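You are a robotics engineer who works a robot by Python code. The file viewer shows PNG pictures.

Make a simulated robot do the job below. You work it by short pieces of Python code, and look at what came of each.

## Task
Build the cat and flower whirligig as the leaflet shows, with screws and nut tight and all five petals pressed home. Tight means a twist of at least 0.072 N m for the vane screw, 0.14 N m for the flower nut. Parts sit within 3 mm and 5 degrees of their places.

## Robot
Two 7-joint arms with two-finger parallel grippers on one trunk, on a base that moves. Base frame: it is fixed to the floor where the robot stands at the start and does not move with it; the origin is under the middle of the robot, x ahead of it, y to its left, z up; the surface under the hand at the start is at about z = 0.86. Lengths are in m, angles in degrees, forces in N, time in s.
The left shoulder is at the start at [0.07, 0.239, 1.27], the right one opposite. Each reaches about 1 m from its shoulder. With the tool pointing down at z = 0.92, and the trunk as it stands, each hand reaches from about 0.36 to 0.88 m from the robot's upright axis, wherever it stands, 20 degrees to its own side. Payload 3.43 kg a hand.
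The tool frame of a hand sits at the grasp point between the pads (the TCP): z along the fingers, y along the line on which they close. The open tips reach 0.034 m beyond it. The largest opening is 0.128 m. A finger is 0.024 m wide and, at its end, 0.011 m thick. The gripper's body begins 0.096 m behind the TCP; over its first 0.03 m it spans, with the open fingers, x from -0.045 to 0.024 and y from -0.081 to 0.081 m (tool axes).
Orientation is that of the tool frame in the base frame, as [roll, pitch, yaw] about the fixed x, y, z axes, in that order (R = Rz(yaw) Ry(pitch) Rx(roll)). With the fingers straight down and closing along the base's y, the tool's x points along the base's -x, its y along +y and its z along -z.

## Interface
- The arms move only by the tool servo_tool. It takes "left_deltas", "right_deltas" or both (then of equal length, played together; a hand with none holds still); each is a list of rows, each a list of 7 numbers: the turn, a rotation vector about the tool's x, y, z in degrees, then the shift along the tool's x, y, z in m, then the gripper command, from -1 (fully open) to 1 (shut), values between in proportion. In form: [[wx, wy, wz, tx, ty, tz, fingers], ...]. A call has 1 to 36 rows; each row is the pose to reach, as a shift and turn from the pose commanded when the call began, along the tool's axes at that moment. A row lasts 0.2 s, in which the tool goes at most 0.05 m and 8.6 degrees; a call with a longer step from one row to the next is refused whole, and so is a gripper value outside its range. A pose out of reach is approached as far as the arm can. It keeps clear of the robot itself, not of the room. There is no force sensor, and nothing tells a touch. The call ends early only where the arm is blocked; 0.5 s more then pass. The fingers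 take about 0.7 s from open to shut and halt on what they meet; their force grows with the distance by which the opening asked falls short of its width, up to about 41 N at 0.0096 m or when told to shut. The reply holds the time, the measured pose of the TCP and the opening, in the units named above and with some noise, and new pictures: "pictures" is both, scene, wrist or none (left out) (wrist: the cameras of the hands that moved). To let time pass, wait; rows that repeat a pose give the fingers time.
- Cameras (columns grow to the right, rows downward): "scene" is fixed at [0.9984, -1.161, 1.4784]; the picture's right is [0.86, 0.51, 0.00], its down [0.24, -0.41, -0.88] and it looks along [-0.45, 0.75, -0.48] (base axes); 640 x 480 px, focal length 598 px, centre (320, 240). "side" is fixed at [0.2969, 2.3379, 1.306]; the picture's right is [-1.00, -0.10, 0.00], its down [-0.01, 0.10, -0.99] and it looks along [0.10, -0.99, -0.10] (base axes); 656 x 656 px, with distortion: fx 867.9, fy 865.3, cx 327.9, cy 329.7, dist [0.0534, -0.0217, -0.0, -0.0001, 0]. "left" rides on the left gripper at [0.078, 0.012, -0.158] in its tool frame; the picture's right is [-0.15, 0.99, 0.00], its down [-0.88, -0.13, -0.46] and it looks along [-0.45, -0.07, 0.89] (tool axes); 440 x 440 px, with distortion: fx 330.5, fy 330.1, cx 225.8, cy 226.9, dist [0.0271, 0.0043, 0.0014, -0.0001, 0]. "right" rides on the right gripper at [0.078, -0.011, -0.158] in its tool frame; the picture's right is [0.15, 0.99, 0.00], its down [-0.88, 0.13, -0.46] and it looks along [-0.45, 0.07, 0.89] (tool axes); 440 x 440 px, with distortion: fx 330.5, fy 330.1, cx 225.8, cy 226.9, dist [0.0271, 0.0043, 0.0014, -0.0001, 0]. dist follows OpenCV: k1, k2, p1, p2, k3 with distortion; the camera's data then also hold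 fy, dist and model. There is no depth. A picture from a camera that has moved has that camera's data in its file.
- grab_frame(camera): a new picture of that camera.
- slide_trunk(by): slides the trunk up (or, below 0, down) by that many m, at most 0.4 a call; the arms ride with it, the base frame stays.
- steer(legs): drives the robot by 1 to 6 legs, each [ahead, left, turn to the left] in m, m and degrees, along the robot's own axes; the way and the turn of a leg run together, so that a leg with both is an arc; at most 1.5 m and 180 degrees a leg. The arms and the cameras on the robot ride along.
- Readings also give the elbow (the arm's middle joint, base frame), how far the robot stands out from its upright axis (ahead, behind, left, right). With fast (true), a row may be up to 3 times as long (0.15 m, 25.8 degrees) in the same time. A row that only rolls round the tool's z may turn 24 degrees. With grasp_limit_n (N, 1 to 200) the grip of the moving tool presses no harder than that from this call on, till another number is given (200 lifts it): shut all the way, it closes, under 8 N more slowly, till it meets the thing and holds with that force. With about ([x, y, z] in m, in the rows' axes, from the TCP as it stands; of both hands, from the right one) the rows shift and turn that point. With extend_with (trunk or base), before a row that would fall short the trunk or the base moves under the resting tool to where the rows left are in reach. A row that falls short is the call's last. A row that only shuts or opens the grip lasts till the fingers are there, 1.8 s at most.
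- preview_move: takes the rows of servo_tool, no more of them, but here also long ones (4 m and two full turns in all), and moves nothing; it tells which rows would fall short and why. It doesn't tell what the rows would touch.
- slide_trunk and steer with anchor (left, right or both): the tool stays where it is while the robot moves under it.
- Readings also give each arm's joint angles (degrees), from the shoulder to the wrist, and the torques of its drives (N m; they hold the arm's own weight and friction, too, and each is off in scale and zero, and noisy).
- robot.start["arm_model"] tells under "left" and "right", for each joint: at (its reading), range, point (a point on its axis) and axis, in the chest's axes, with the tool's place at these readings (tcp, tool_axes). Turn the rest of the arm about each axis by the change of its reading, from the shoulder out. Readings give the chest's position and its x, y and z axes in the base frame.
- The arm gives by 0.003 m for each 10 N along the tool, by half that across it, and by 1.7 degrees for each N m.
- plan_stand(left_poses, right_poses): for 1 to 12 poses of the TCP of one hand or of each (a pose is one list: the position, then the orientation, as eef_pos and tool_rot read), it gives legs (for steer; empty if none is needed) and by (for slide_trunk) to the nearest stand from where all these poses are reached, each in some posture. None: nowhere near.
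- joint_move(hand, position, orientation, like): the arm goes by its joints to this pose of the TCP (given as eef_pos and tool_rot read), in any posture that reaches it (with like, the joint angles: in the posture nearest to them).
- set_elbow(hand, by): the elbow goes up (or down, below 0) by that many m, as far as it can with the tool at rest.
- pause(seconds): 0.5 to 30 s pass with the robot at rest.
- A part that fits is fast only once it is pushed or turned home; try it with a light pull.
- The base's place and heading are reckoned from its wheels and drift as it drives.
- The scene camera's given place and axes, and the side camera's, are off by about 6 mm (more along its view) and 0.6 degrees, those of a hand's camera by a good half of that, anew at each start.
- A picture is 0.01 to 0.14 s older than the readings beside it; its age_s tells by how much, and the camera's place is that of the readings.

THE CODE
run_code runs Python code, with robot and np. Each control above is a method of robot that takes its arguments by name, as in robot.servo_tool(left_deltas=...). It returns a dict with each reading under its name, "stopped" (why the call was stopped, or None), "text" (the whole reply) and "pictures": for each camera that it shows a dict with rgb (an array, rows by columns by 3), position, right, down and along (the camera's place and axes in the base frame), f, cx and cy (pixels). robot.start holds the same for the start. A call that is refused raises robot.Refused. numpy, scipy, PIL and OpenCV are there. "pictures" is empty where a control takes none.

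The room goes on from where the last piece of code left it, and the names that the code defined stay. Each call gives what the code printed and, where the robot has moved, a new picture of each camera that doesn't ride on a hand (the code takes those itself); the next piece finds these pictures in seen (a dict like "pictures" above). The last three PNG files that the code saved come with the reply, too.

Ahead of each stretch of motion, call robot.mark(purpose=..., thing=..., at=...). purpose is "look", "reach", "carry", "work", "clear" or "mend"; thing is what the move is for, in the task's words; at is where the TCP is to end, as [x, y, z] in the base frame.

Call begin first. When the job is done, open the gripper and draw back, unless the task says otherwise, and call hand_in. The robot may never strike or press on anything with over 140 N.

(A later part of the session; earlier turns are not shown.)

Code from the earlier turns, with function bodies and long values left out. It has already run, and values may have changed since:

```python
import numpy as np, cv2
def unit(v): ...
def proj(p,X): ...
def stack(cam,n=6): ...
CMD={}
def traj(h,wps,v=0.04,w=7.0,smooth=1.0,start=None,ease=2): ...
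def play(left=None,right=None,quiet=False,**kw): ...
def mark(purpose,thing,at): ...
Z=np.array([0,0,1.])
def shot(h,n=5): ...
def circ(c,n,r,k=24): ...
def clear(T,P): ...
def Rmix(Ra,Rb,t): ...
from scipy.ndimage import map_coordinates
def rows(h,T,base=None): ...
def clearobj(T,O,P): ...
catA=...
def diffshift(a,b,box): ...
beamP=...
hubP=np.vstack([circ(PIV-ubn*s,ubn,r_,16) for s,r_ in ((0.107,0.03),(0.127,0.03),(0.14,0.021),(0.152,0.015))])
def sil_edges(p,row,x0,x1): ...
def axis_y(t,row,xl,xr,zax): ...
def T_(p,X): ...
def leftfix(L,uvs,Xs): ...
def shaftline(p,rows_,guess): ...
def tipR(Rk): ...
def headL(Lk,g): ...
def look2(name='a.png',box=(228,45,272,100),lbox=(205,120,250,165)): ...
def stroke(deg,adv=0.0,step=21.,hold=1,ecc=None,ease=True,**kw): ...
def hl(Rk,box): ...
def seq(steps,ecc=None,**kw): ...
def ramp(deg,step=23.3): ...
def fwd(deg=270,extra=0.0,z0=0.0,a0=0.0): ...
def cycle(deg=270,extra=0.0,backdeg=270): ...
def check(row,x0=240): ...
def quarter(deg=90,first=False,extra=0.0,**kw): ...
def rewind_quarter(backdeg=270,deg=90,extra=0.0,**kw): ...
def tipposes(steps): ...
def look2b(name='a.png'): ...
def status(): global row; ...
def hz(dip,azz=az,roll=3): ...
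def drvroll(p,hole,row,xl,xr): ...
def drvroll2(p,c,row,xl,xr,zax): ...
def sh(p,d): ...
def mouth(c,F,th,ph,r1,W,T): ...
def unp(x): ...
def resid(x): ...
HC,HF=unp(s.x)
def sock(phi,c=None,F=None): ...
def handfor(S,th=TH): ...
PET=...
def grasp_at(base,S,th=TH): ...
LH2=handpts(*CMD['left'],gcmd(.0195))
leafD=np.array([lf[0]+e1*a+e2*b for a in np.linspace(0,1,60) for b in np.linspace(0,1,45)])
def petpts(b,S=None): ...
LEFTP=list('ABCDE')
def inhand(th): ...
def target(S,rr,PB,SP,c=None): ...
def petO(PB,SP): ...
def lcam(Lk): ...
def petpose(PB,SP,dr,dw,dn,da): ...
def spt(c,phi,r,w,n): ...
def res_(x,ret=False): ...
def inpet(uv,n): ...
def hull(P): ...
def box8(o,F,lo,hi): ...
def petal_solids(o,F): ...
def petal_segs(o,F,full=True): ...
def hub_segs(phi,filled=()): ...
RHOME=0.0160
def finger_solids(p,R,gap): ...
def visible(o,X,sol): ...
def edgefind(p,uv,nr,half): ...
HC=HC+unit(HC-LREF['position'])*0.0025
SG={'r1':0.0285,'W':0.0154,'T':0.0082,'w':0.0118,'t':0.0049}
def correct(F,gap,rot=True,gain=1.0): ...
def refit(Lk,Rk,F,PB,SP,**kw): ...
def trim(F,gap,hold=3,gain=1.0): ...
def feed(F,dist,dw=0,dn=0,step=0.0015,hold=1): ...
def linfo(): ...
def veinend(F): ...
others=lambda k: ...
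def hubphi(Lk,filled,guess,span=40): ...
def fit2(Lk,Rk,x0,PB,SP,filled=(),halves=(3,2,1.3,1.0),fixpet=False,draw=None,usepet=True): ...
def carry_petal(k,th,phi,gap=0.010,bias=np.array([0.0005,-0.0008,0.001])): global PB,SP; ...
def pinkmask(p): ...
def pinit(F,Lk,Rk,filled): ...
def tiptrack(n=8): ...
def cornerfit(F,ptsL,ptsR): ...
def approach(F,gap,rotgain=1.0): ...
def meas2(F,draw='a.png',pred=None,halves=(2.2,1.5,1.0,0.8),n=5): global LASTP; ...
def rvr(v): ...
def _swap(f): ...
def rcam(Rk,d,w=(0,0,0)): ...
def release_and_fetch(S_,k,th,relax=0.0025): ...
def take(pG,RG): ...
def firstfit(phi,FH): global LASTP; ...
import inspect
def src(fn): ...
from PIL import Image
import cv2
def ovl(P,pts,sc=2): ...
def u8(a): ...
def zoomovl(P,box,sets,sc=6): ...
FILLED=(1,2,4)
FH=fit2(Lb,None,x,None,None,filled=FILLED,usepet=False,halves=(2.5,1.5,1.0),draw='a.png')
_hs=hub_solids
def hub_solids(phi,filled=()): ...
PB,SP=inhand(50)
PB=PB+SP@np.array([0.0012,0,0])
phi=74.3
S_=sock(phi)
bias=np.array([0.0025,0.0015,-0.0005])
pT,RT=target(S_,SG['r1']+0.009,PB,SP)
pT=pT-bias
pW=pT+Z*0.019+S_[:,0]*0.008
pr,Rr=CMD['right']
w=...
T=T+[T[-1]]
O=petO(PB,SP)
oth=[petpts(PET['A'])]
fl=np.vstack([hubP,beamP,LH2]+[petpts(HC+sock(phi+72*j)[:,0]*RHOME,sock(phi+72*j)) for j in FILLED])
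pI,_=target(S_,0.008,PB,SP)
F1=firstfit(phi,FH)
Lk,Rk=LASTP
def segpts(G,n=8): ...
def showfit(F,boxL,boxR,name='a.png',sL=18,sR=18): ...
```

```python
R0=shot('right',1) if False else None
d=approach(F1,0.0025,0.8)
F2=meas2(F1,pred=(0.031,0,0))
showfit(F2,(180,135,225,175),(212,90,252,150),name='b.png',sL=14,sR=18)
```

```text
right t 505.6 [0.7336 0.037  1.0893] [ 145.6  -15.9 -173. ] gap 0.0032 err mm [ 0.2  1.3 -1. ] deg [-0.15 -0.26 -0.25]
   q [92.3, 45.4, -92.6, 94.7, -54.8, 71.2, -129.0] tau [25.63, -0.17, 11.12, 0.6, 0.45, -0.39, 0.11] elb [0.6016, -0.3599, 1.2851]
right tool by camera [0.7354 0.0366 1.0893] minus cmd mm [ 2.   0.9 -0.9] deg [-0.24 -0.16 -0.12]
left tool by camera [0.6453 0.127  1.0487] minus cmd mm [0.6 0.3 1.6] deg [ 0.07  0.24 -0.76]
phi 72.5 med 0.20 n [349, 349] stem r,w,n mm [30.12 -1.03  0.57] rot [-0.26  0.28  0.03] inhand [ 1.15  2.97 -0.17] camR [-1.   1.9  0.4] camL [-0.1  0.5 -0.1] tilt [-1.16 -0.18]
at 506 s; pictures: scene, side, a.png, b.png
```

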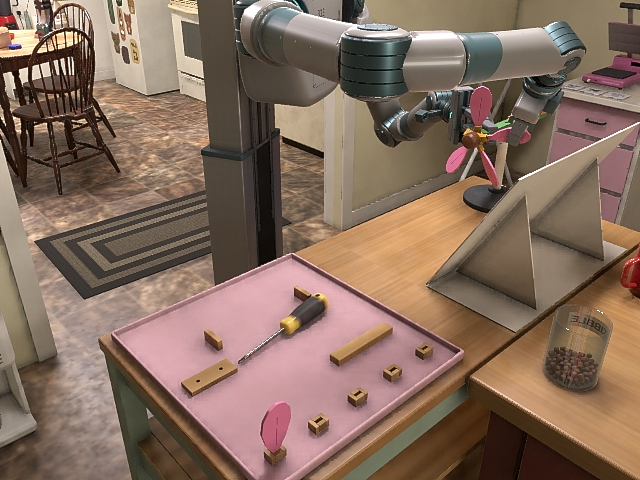

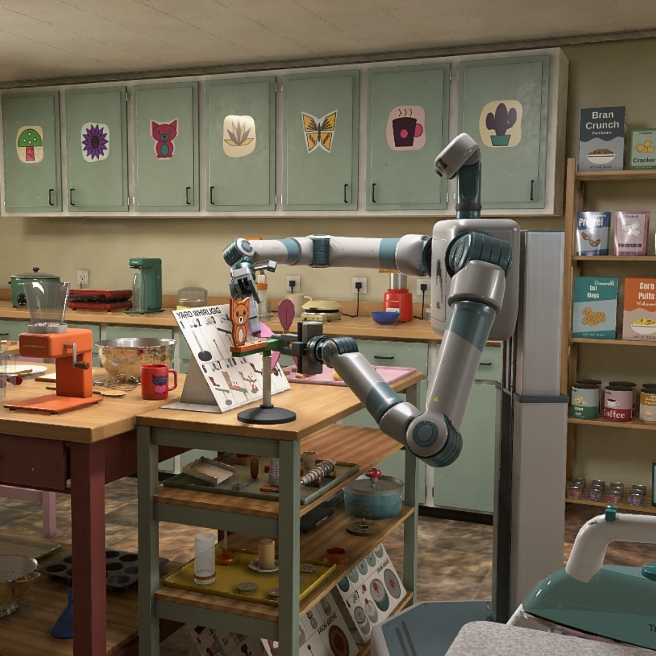

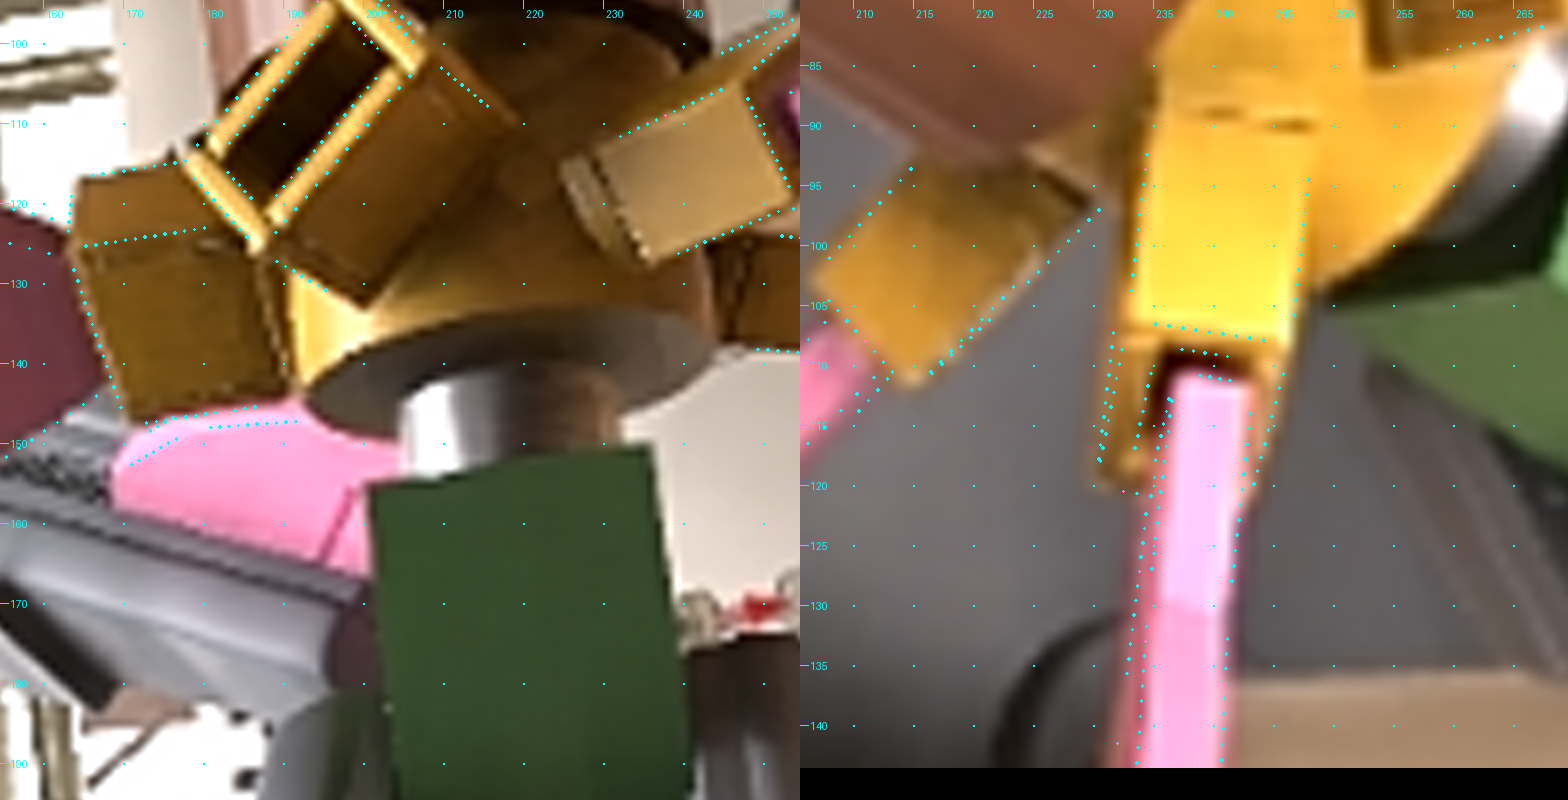

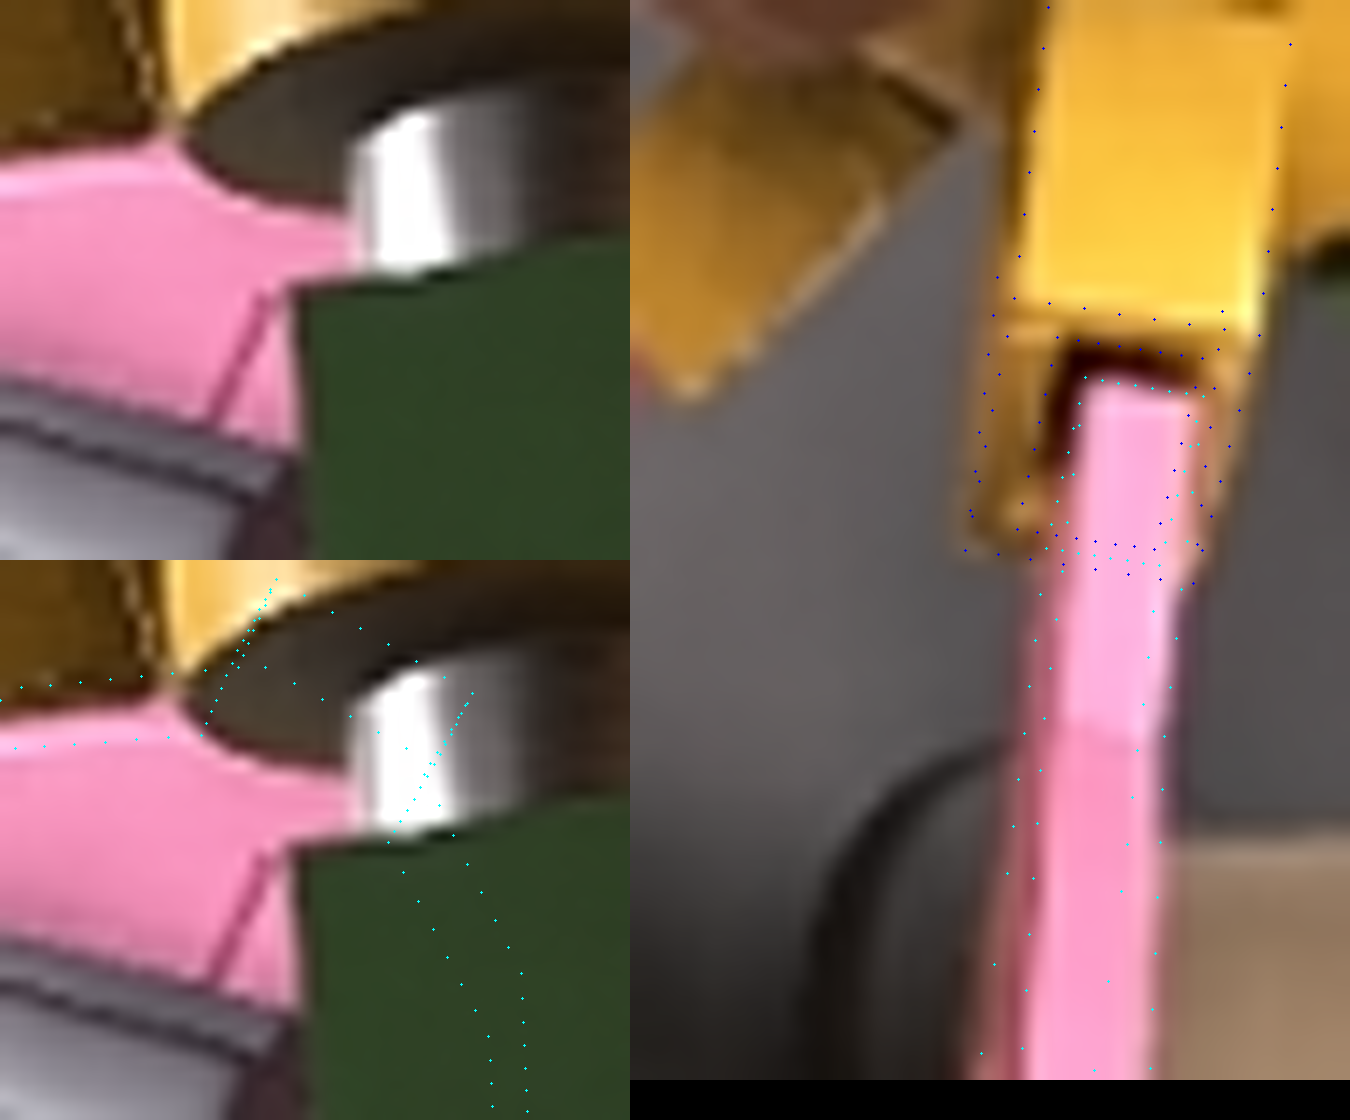

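```python
def veincheck(F,r0=0.0245,r1=0.034):
    Lq=F['Lq']; pw,Sw=F['pw'],F['Sw']
    sg=np.sign((Lq['position']-pw)@Sw[:,2])
    g=Lq['rgb'].astype(float).mean(2)
    ws=np.arange(-0.003,0.00301,0.0001); prof=[]
    for w_ in ws:
        X=pw+np.array([[r,w_,sg*0.002] for r in np.linspace(r0,r1,14)])@Sw.T; uv=proj(Lq,X)
        prof.append(map_coordinates(g,[uv[:,1],uv[:,0]],order=3).mean())
    prof=np.array(prof); i=prof.argmin(); m=np.clip(np.percentile(prof,35)-prof,0,None)*(np.abs(ws-ws[i])<0.0012)
    # along r
    rs=np.arange(0.018,0.030,0.0005); X=pw+np.array([[r,ws[i],sg*0.002] for r in rs])@Sw.T; uv=proj(Lq,X)
    print('sg',sg,'vein at w %.2f (centroid %.2f) mm'%(ws[i]*1e3,(m*ws).sum()/m.sum()*1e3),'along',dict(zip((rs*1e3).round(1).tolist(),map_coordinates(g,[uv[:,1],uv[:,0]],order=1).round().tolist())))
veincheck(F1); veincheck(F2)
print(F2['S'].T@unit(F2['Lq']['position']-F2['pw']), F2['S'].T@unit(F2['Rq']['position']-F2['pw']))
```

```text
sg 1.0 vein at w 0.20 (centroid 0.19) mm along {18.0: 203.0, 18.5: 203.0, 19.0: 203.0, 19.5: 203.0, 20.0: 203.0, 20.5: 203.0, 21.0: 201.0, 21.5: 198.0, 22.0: 194.0, 22.5: 190.0, 23.0: 185.0, 23.5: 181.0, 24.0: 177.0, 24.5: 173.0, 25.0: 168.0, 25.5: 164.0, 26.0: 161.0, 26.5: 157.0, 27.0: 154.0, 27.5: 154.0, 28.0: 158.0, 28.5: 161.0, 29.0: 164.0, 29.5: 167.0}
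sg 1.0 vein at w 3.00 (centroid 2.73) mm along {18.0: 60.0, 18.5: 58.0, 19.0: 55.0, 19.5: 52.0, 20.0: 50.0, 20.5: 50.0, 21.0: 50.0, 21.5: 51.0, 22.0: 51.0, 22.5: 51.0, 23.0: 51.0, 23.5: 50.0, 24.0: 50.0, 24.5: 50.0, 25.0: 50.0, 25.5: 50.0, 26.0: 50.0, 26.5: 50.0, 27.0: 50.0, 27.5: 50.0, 28.0: 61.0, 28.5: 75.0, 29.0: 88.0, 29.5: 101.0}
[-0.9313  0.0077  0.3642] [ 0.5338 -0.8436 -0.0578]
at 506 s; pictures: none, as the robot has not moved
```

```python
def vein2(F,rs,wr=0.0013):
    Lq=F['Lq']; pw,Sw=F['pw'],F['Sw']; g=Lq['rgb'].astype(float).mean(2); o=[]
    ws=np.arange(-wr,wr+1e-6,0.00005)
    for r0 in rs:
        prof=np.array([map_coordinates(g,proj(Lq,pw+np.array([[r,w_,0.002] for r in np.linspace(r0-.002,r0+.002,7)])@Sw.T).T[::-1],order=3).mean() for w_ in ws])
        o.append((round(r0*1e3),round(ws[prof.argmin()]*1e3,2),int(prof.min()),int(prof.max())))
    print(o)
vein2(F1,[.025,.028,.031,.034,.038]); vein2(F2,[.025,.028,.031,.034,.038])
```

```text
[(25, np.float64(0.35), 160, 207), (28, np.float64(0.25), 149, 205), (31, np.float64(0.1), 158, 205), (34, np.float64(0.25), 145, 204), (38, np.float64(0.4), 131, 200)]
[(25, np.float64(0.55), 142, 198), (28, np.float64(0.55), 134, 200), (31, np.float64(0.65), 129, 198), (34, np.float64(0.65), 127, 197), (38, np.float64(0.65), 129, 192)]
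at 506 s; pictures: none, as the robot has not moved
```

```python
feed(F2,0.0003,dw=0.0007,dn=-0.0005,step=0.001,hold=1)
F3=meas2(F2,pred=(0.0296,0,0))
vein2(F3,[.025,.028,.031,.034,.038])
showfit(F3,(180,135,225,175),(212,90,252,150),name='a.png',sL=14,sR=18)
```

```text
right t 506.4 [0.7339 0.0367 1.0888] [ 145.6  -15.9 -173. ] gap 0.0032 err mm [ 0.5  1.  -0.5] deg [-0.15 -0.26 -0.25]
   q [92.3, 45.4, -92.6, 94.6, -54.8, 71.2, -129.1] tau [24.8, 0.19, 10.94, 0.71, 0.47, -0.27, -0.01] elb [0.5998, -0.3624, 1.2839]
right tool by camera [0.736  0.0353 1.0902] minus cmd mm [ 2.6 -0.3  0.9] deg [-0.16 -0.12 -0.15]
left tool by camera [0.6453 0.127  1.0488] minus cmd mm [0.6 0.3 1.7] deg [ 0.07  0.23 -0.76]
phi 74.1 med 0.21 n [369, 342] stem r,w,n mm [31.11 -2.93  0.72] rot [ 0.05 -0.68 -2.05] inhand [ 1.15  2.96 -0.17] camR [-1.6  1.3  1.2] camL [-0.1  0.6 -0.1] tilt [-0.99 -0.19]
[(25, np.float64(1.3), 192, 195), (28, np.float64(-1.3), 194, 199), (31, np.float64(-1.3), 193, 198), (34, np.float64(-0.6), 191, 194), (38, np.float64(-0.8), 186, 191)]
at 506 s; pictures: scene, side, a.png
```

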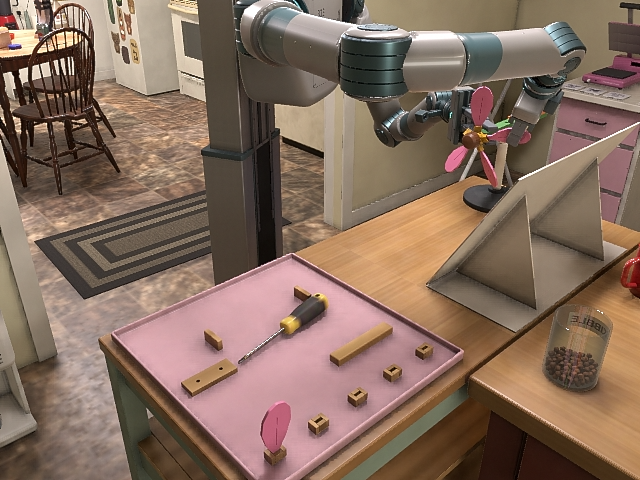

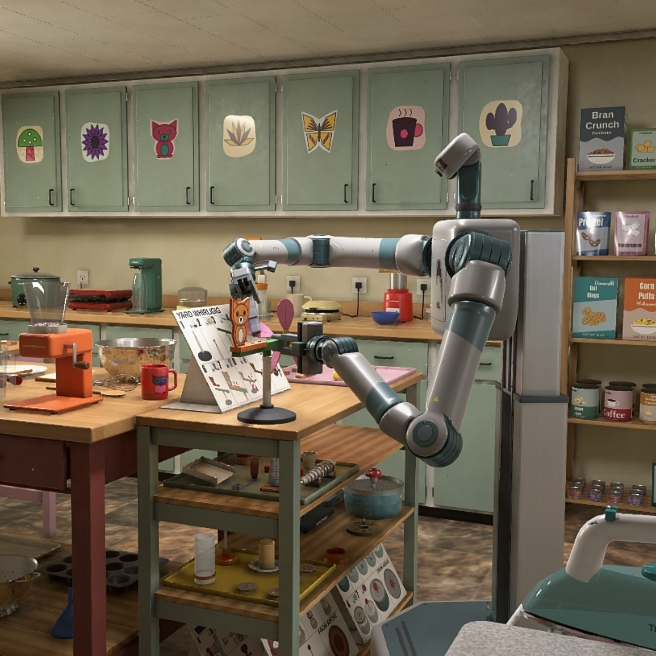

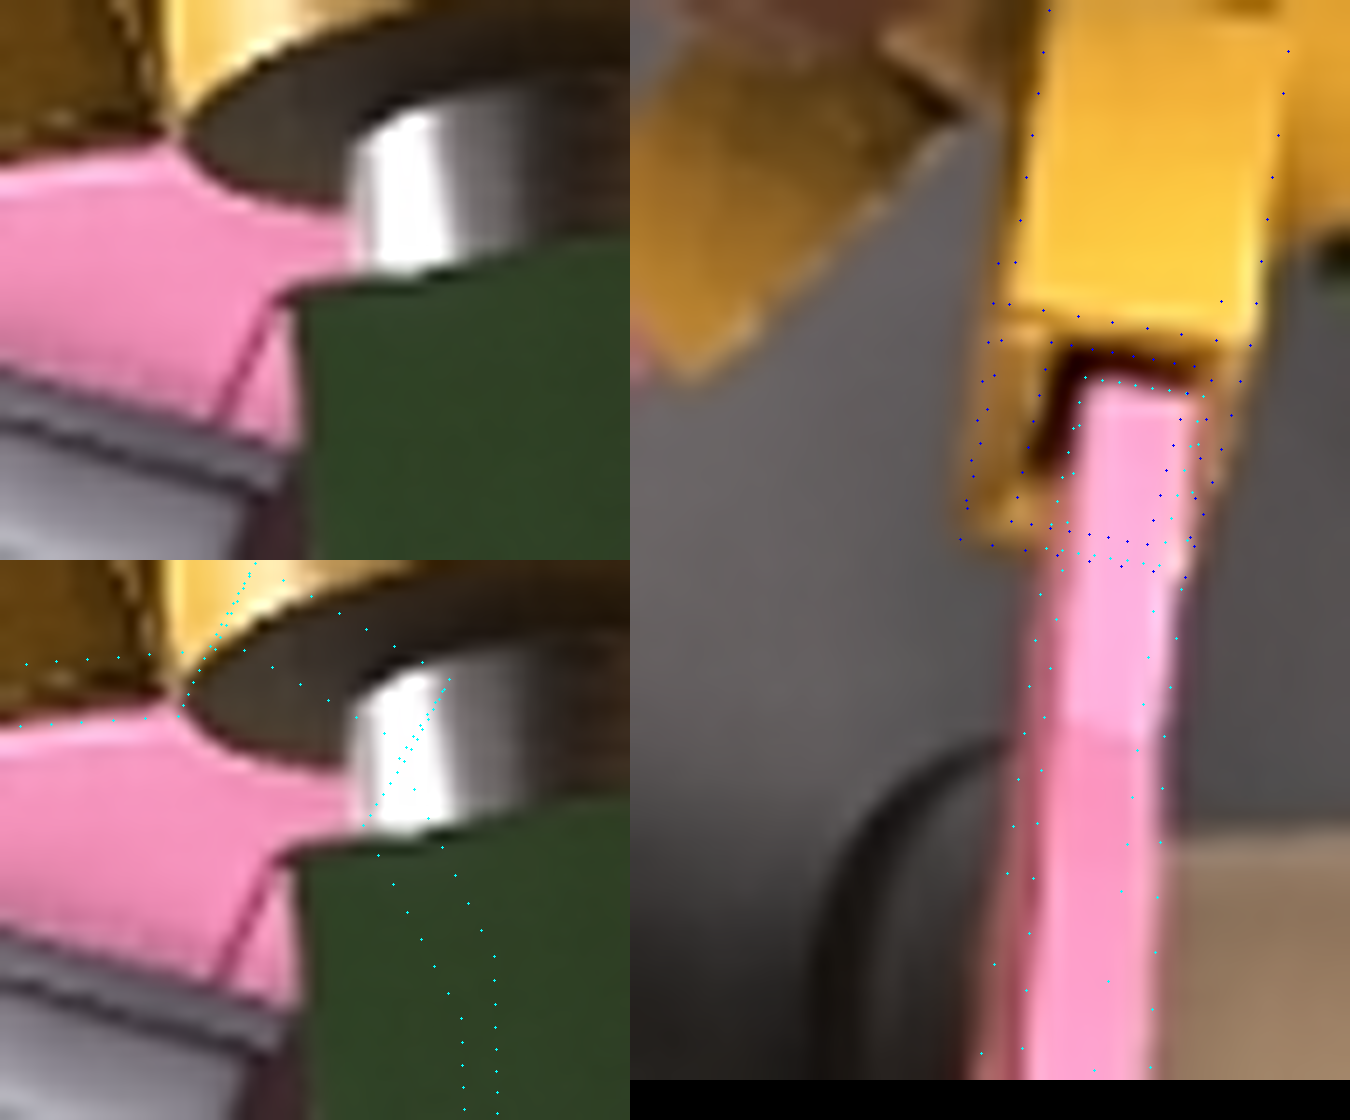

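```python
def veinpts(F,wr=0.004):
    Lq=F['Lq']; pw,Sw=F['pw'],F['Sw']; rgb=Lq['rgb'].astype(float); g=rgb.mean(2); o=[]
    ws=np.arange(-wr,wr+1e-6,0.00005); k=int(0.0011/0.00005)
    for r0 in (.026,.029,.032,.035,.038):
        uvs=[proj(Lq,pw+np.array([[r,w_,0.002] for r in np.linspace(r0-.0015,r0+.0015,5)])@Sw.T) for w_ in ws]
        prof=np.array([map_coordinates(g,u.T[::-1],order=3).mean() for u in uvs])
        sc=np.minimum(prof[:-2*k],prof[2*k:])-prof[k:-k]; i=sc.argmax()
        if sc[i]>20: o.append((r0,uvs[i+k].mean(0)))
    return o
s=inspect.getsource(fit2)
s=s.replace("def fit2(","def fit3(").replace("usepet=True):","usepet=True,vein=()):")
s=s.replace("&(uv[:,1]<295); idx","&(uv[:,1]<295)&((idx<len(G)-len(petal_segs(pw,Sw)))|(ci==1)); idx")
s=s.replace("Lq,Rq,G,_,_,_=scene(x); o=[]","""Lq,Rq,G,pw_,Sw_,_=scene(x); o=[]
            if len(vein):
                ab=proj(Lq,pw_+np.array([[.02,.00013,.002],[.045,.00013,.002]])@Sw_.T); d_=unit(ab[1]-ab[0]); n_=np.array([-d_[1],d_[0]])
                o.append(np.repeat([(q_-ab[0])@n_ for _,q_ in vein],6))""")
exec(s)
def meas3(F,pred,draw='a.png',new=True,halves=(2.2,1.5,1.0,0.8)):
    global LASTP
    if new: LASTP=(shot('left',5),shot('right',5))
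    Lk,Rk=LASTP; x=F['x'].copy(); x[10:13]=0
    pb,sp=petpose(PB,SP,x[4],x[5],0,x[6]); d=HC+F['S']@np.array(pred)-(Rk['tp']+Rk['tR']@pb); x[:3]=0.5*(d+x[:3])
    G=fit3(Lk,Rk,x,PB,SP,filled=FILLED,halves=halves[:2],fixpet=True)
    v=veinpts(G); print([(r,u.round(1).tolist()) for r,u in v])
    return fit3(Lk,Rk,G['x'],PB,SP,filled=FILLED,halves=halves[2:],fixpet=True,vein=v,draw=draw)
F3=meas3(F2,(0.0296,0,0),new=False)
vein2(F3,[.025,.028,.031,.034,.038])
```

```text
phi 74.0 med 0.28 n [350, 359] stem r,w,n mm [29.42 -0.42  0.96] rot [ 0.22 -0.74 -1.25] inhand [ 1.15  2.97 -0.17] camR [-2.3  2.3 -1.6] camL [ 0.6  0.3 -0.1] tilt [-0.57 -0.15]
[(0.032, [198.2, 157.8]), (0.035, [197.7, 159.0]), (0.038, [197.1, 160.0])]
phi 74.1 med 0.22 n [307, 358] stem r,w,n mm [29.37 -0.32  0.97] rot [ 0.17 -0.87 -1.09] inhand [ 1.15  2.97 -0.17] camR [-2.1  2.6 -2. ] camL [ 0.5  0.3 -0.1] tilt [-0.42 -0.1 ]
[(25, np.float64(1.3), 54, 194), (28, np.float64(1.3), 97, 194), (31, np.float64(0.15), 139, 199), (34, np.float64(0.2), 124, 198), (38, np.float64(0.3), 127, 195)]
at 506 s; pictures: a.png
```

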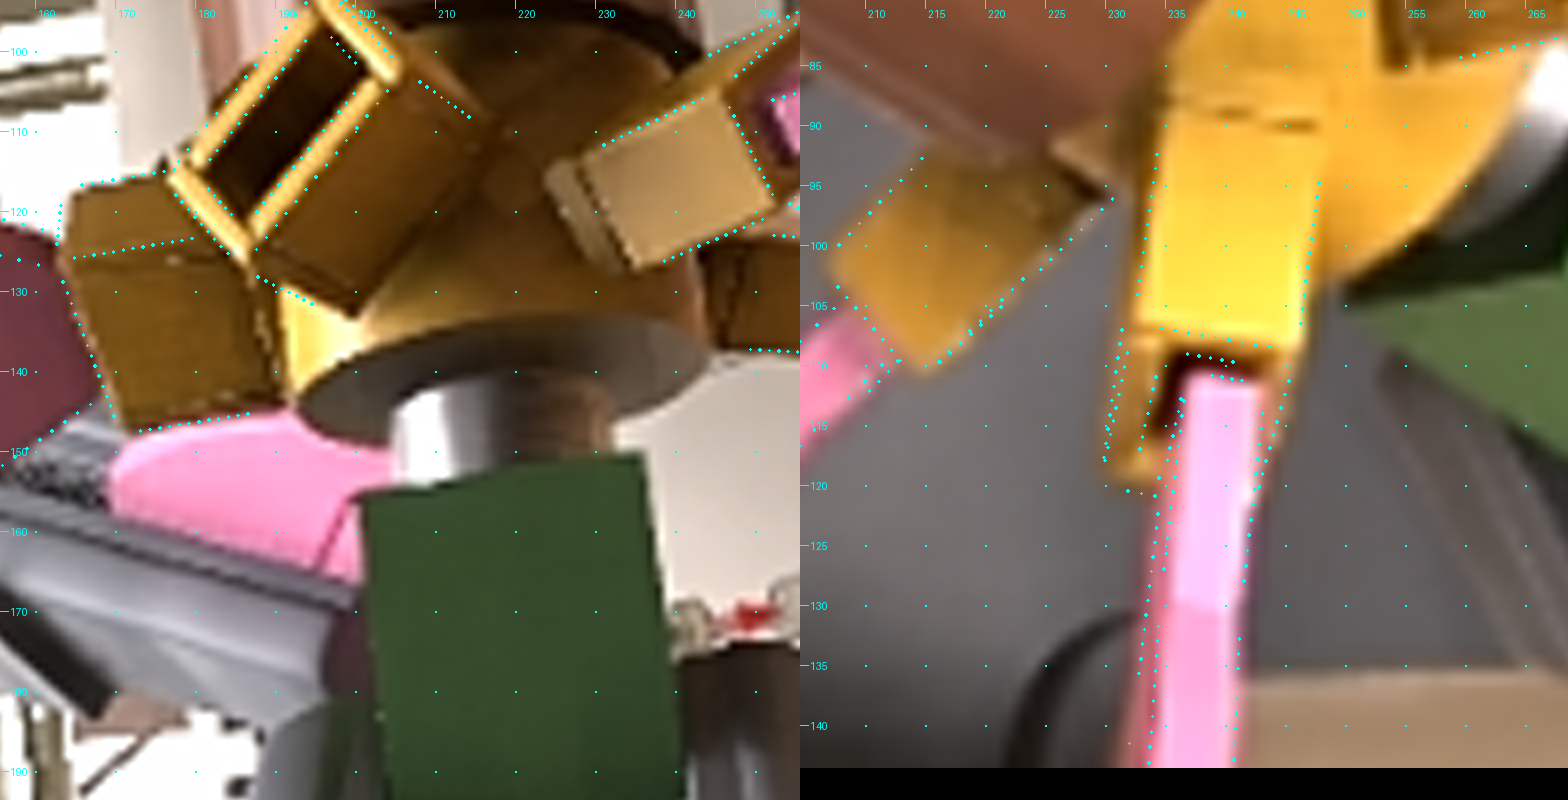

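```python
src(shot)
import time
xh=F3['x'].copy()
for i in range(6):
    r_=robot.grab_frame(camera='left'); P=r_['pictures']['left']
    Lk_=dict(LASTP[0]); Lk_['rgb']=P['rgb'].astype(np.float32)
    print({k:r_[k] for k in r_ if 'time' in k},P.get('age_s'),end=' ')
    G=fit2(Lk_,None,xh,None,None,filled=FILLED,usepet=False,halves=(2,1.2))
t_=(sock(74.6)[:,0]-sock(73.6)[:,0]); print(sock(74.1).T@t_*28.5)
```

```text
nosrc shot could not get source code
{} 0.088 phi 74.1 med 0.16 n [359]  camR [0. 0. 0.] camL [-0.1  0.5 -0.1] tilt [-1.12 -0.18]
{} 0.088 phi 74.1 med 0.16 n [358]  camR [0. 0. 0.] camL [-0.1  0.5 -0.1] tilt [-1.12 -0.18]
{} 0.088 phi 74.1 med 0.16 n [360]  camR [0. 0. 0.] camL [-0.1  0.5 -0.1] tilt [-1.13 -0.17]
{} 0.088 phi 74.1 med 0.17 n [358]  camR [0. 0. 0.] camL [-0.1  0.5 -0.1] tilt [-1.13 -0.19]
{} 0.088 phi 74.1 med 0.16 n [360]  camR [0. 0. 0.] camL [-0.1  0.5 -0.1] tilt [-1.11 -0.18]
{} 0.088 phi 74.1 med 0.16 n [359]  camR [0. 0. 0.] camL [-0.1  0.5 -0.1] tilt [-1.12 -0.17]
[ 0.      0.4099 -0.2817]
at 506 s; pictures: none, as the robot has not moved
```

```python
feed(F3,0.0,dn=-0.0006,hold=1)
F4=meas3(F3,(0.0294,0,0.0002))
```

```text
right t 506.8 [0.7358 0.0362 1.0889] [ 145.6  -15.9 -173. ] gap 0.0032 err mm [ 2.4  1.  -0.1] deg [-0.15 -0.26 -0.25]
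   q [92.3, 45.4, -92.6, 94.6, -54.8, 71.2, -129.1] tau [25.25, -0.23, 10.41, 0.53, 0.44, -0.35, 0.09] elb [0.5998, -0.3624, 1.2839]
left tool by camera [0.6453 0.127  1.0487] minus cmd mm [0.6 0.3 1.6] deg [ 0.07  0.24 -0.76]
right tool by camera [0.7361 0.0352 1.09  ] minus cmd mm [2.8 0.1 1. ] deg [-0.16 -0.12 -0.16]
phi 72.4 med 0.27 n [346, 364] stem r,w,n mm [29.05  1.18 -0.04] rot [0.6  0.17 0.34] inhand [ 1.15  2.96 -0.17] camR [-2.2  2.6 -2.9] camL [ 0.6  0.3 -0.2] tilt [-0.51 -0.06]
[(0.035, [198.3, 158.3]), (0.038, [197.9, 159.5])]
phi 72.3 med 0.21 n [307, 340] stem r,w,n mm [29.54  0.72 -0.07] rot [0.41 0.08 0.44] inhand [ 1.15  2.96 -0.17] camR [-1.9  2.4 -2.3] camL [ 0.7  0.2 -0.1] tilt [-0.41 -0.01]
at 507 s; pictures: scene, side, a.png
```

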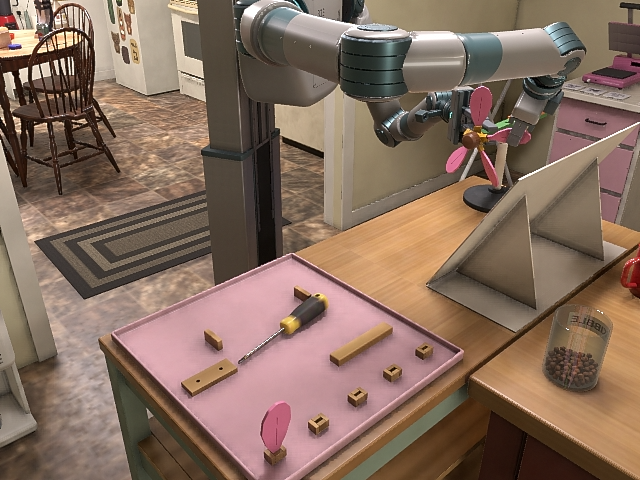

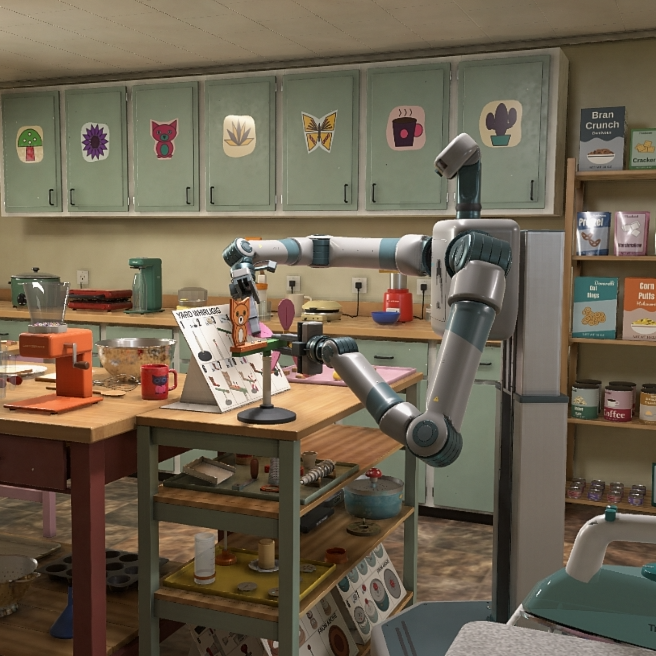

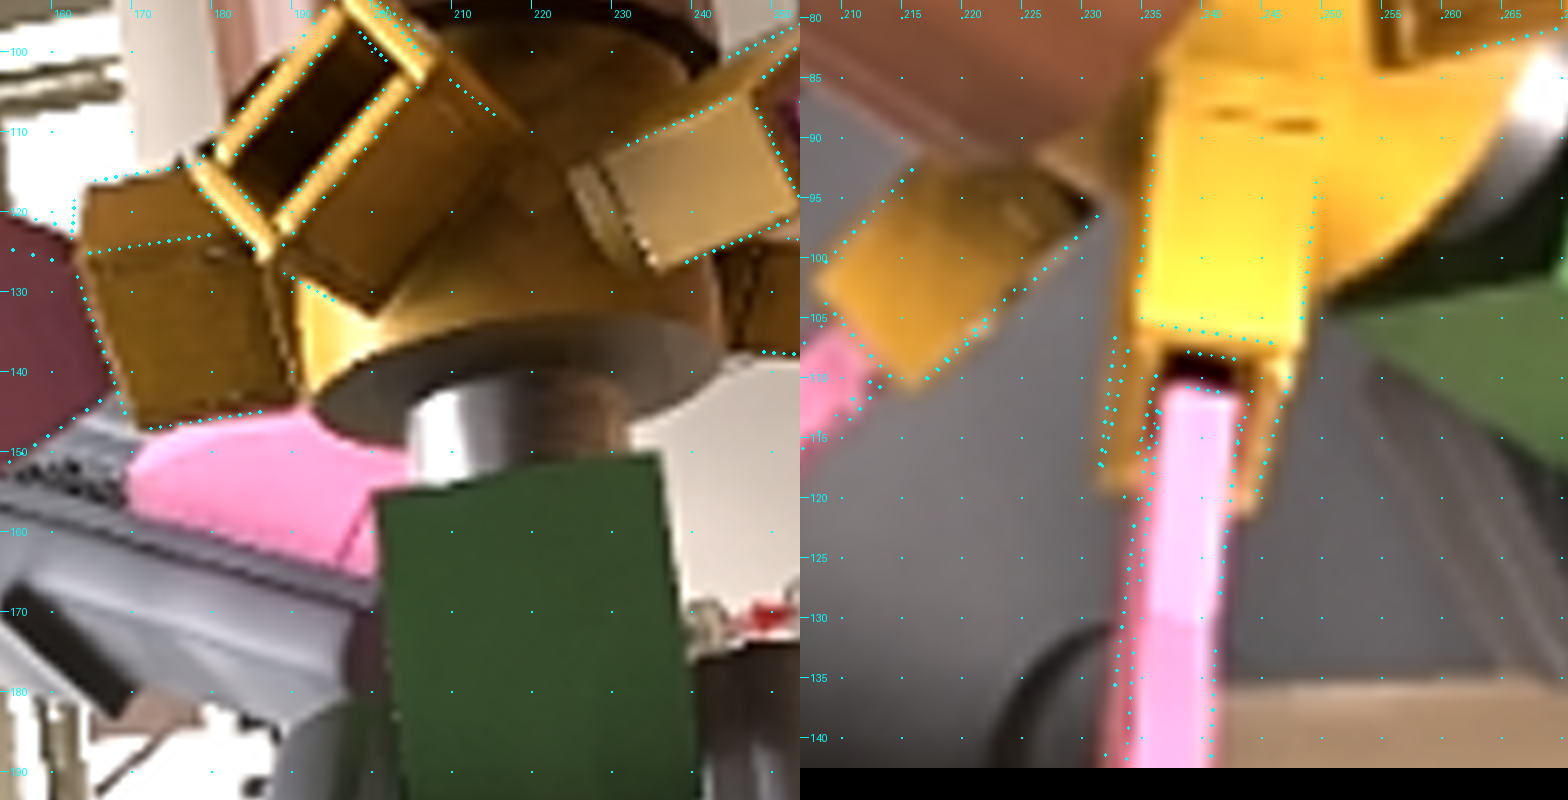

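```python
mark('work','petal 4',CMD['right'][0])
F4['S']=sock(73.2)
feed(F4,0.004,dw=-0.0002,dn=-0.0001,step=0.001)
F5=meas3(F4,(0.0256,0,0))
```

```text
right t 508.0 [0.7315 0.0374 1.0878] [ 145.6  -15.9 -173. ] gap 0.0032 err mm [ 1.9  1.3 -0.2] deg [-0.15 -0.26 -0.25]
   q [92.1, 45.6, -92.6, 95.3, -55.1, 70.8, -128.8] tau [24.89, 0.68, 10.49, 0.72, 0.37, -0.29, 0.12] elb [0.5993, -0.3619, 1.2865]
left tool by camera [0.6453 0.127  1.0488] minus cmd mm [0.6 0.3 1.7] deg [ 0.06  0.24 -0.76]
right tool by camera [0.7323 0.0362 1.0872] minus cmd mm [ 2.7  0.1 -0.7] deg [-0.08 -0.19 -0.24]
phi 73.7 med 0.25 n [349, 368] stem r,w,n mm [26.36 -0.15 -0.49] rot [ 0.22 -0.75 -0.86] inhand [ 1.15  2.96 -0.17] camR [-1.3  1.4 -0.4] camL [ 0.4  0.4 -0.1] tilt [-0.39 -0.1 ]
[]
phi 73.8 med 0.23 n [331, 349] stem r,w,n mm [26.65 -0.57 -0.52] rot [ 0.1  -0.88 -0.97] inhand [ 1.15  2.96 -0.17] camR [-1.2  1.2  0. ] camL [ 0.5  0.4 -0. ] tilt [-0.36 -0.06]
at 508 s; pictures: scene, side, a.png
```

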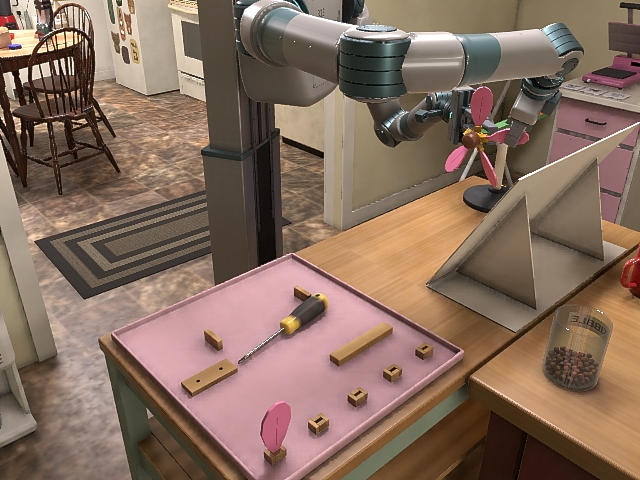

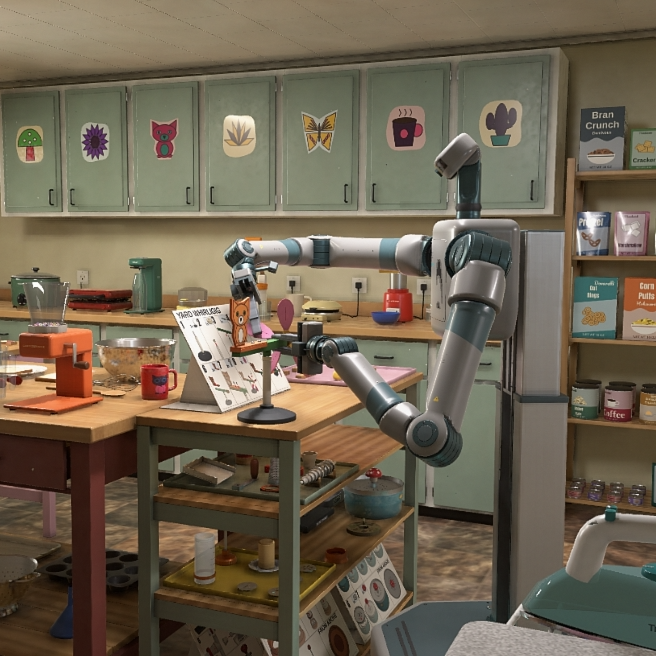

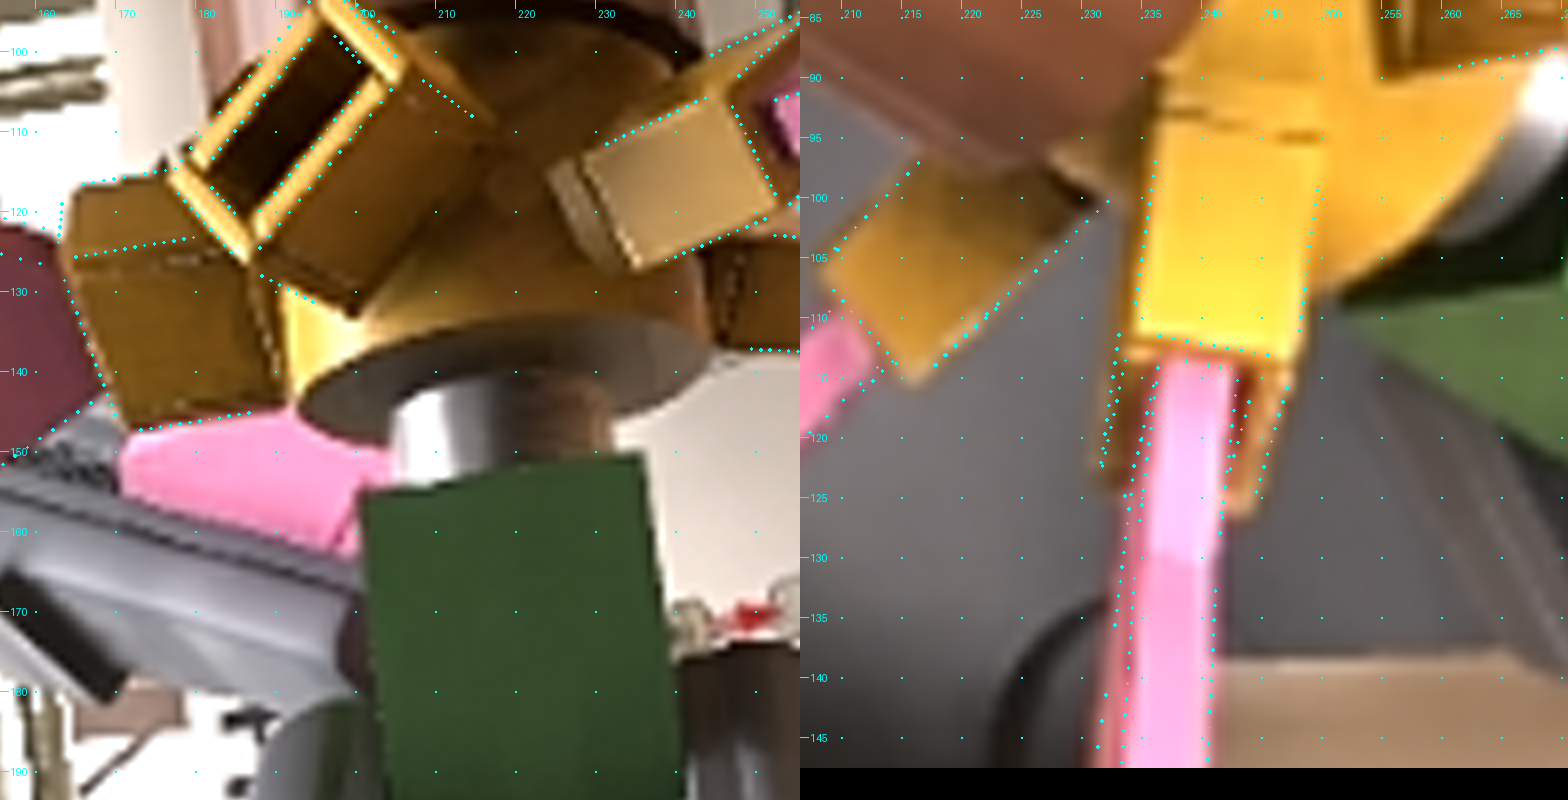

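```python
feed(F5,0.0078,dn=0.0004)
F6=meas3(F5,(0.0186,0,0))
linfo()
```

```text
right t 509.9 [0.7249 0.0403 1.0834] [ 145.6  -15.9 -173. ] gap 0.0032 err mm [ 2.5  1.8 -2.6] deg [-0.15 -0.26 -0.25]
   q [91.9, 45.9, -92.7, 96.9, -55.6, 69.9, -127.7] tau [25.21, -0.08, 10.38, 0.72, 0.4, -0.37, 0.12] elb [0.5963, -0.364, 1.2817]
left tool by camera [0.6453 0.127  1.0488] minus cmd mm [0.6 0.3 1.7] deg [ 0.06  0.23 -0.76]
right tool by camera [0.7263 0.0383 1.0835] minus cmd mm [ 3.8 -0.2 -2.5] deg [-0.18 -0.17 -0.25]
phi 73.3 med 0.30 n [333, 320] stem r,w,n mm [18.14  0.98 -0.  ] rot [ 0.16 -0.3  -0.39] inhand [ 1.14  2.96 -0.17] camR [-2.4  2.3  0.3] camL [ 0.7  0.3 -0.1] tilt [-0.64 -0.05]
[(0.029, [203.0, 152.1])]
phi 73.7 med 0.22 n [268, 311] stem r,w,n mm [18.2   0.81  0.04] rot [-0.15  0.04 -0.71] inhand [ 1.14  2.96 -0.17] camR [-2.4  1.7 -0.1] camL [0.7 0.4 0.1] tilt [-0.33  0.04]
   left [16.52, 0.49, 4.05, 7.17, 0.73, -0.79, 0.36] [0.646, 0.1258, 1.0479] [-90.1, -0.1, -135.7]
at 510 s; pictures: scene, side, a.png
```

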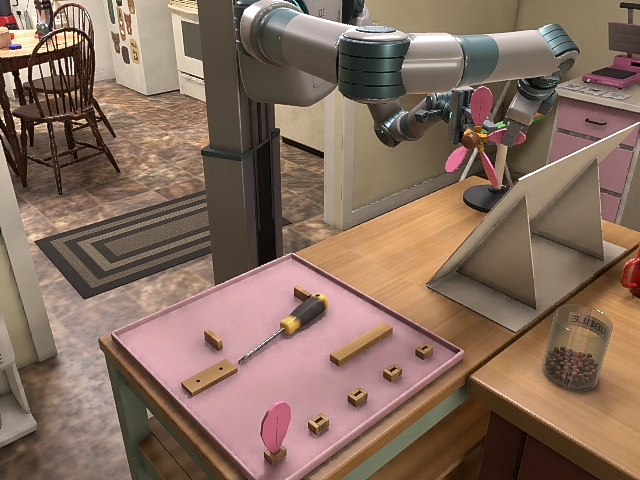

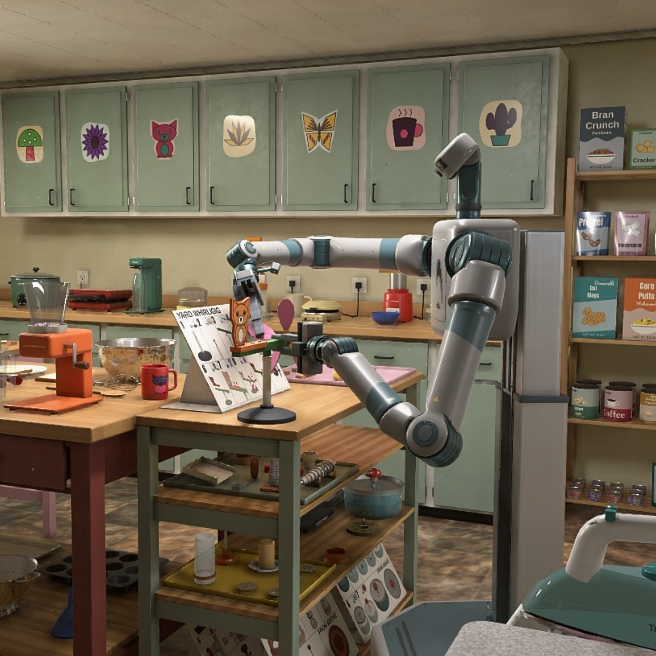

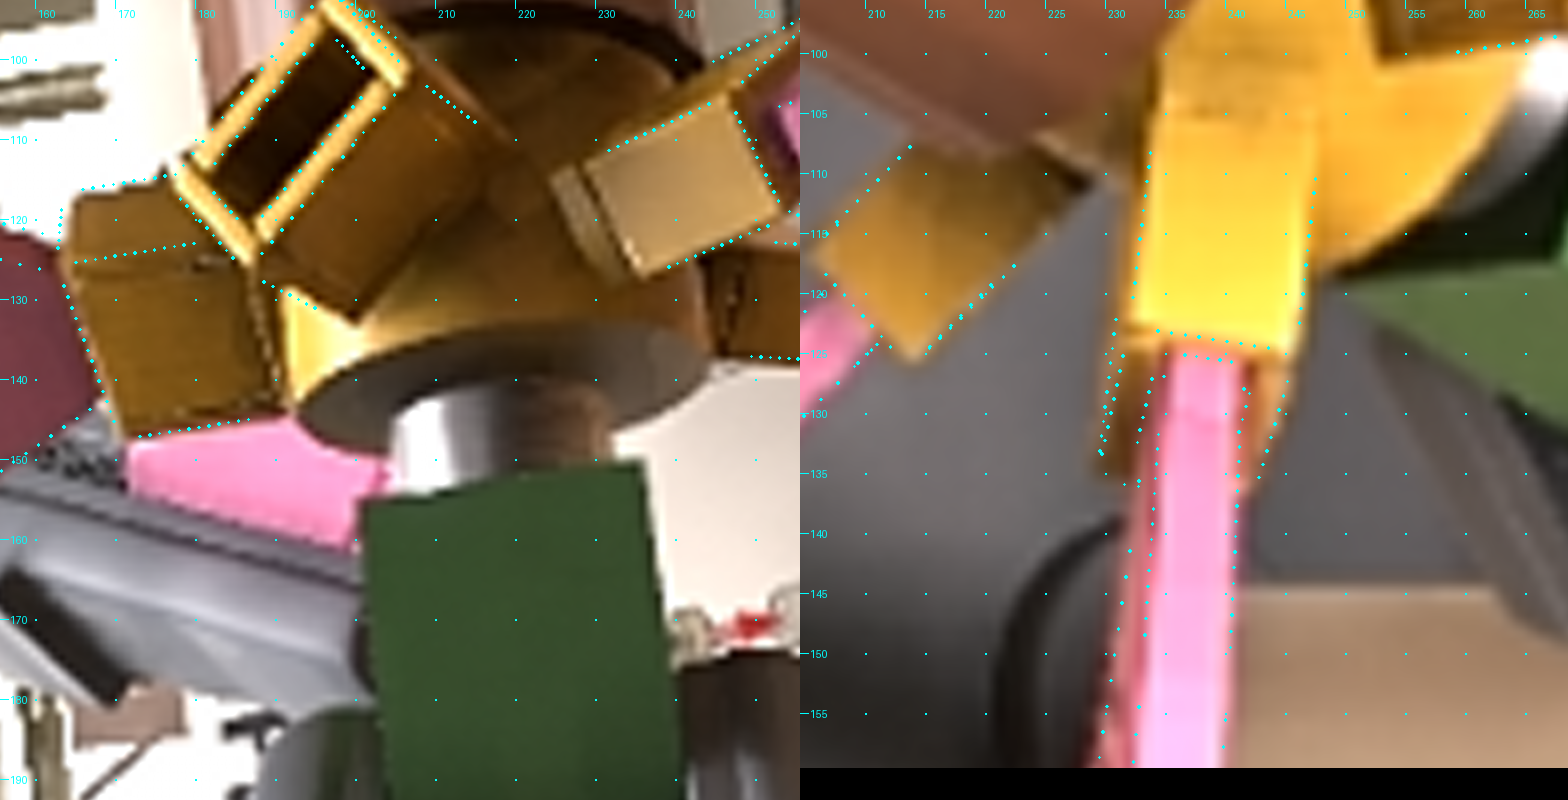

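```python
side0=stack('side'); sc0=stack('scene'); P_pre=LASTP
feed(F6,0.0068,step=0.0014,hold=2)
F7=meas3(F6,(0.0163,0,0))
linfo()
side1=stack('side')
print('stand',diffshift(side0,side1,(236,365,300,428)),'cat',diffshift(side0,side1,(225,295,255,358)))
print('hub in right cam',diffshift(P_pre[1],LASTP[1],(228,100,262,124)))
```

```text
right t 511.4 [0.7197 0.0403 1.0831] [ 145.4  -15.8 -173.3] gap 0.0032 err mm [ 3.5 -0.  -1. ] deg [ 0.05 -0.34 -0.6 ]
   q [91.8, 46.4, -92.6, 98.2, -56.1, 69.0, -126.8] tau [21.2, -2.06, 8.09, 4.01, 1.14, 0.79, 0.0] elb [0.5944, -0.3692, 1.2832]
left tool by camera [0.6439 0.1273 1.0489] minus cmd mm [-0.7  0.5  1.8] deg [ 0.25  0.09 -1.63]
right tool by camera [0.7206 0.0397 1.0837] minus cmd mm [ 4.5 -0.6 -0.4] deg [ 0.05 -0.33 -0.51]
phi 73.6 med 0.35 n [324, 235] stem r,w,n mm [16.2  -0.22 -0.34] rot [ 0.73 -1.42 -1.33] inhand [ 1.14  2.96 -0.17] camR [0.6 1.2 1.4] camL [ 1.1  0.1 -0. ] tilt [-0.52 -0.2 ]
[(0.029, [203.0, 151.2]), (0.032, [202.4, 152.5])]
phi 74.0 med 0.24 n [269, 238] stem r,w,n mm [15.75  0.79 -0.28] rot [ 0.46 -1.35 -1.22] inhand [ 1.14  2.96 -0.17] camR [ 0.9  1.8 -0.2] camL [1.  0.3 0.1] tilt [-0.23 -0.05]
   left [17.4, -0.53, 5.35, 6.79, 0.29, -1.12, 0.57] [0.6435, 0.1271, 1.0478] [-90.3, 0.2, -136.6]
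stand ((0.005913595878737965, 0.005864530611198404), 0.9985895971185528) cat ((-0.9167033307806154, -0.23947090361176748), 0.7849335197359324)
hub in right cam ((0.1515140366093206, 2.2407776995313906), 0.6539145186543465)
at 511 s; pictures: scene, side, a.png
```

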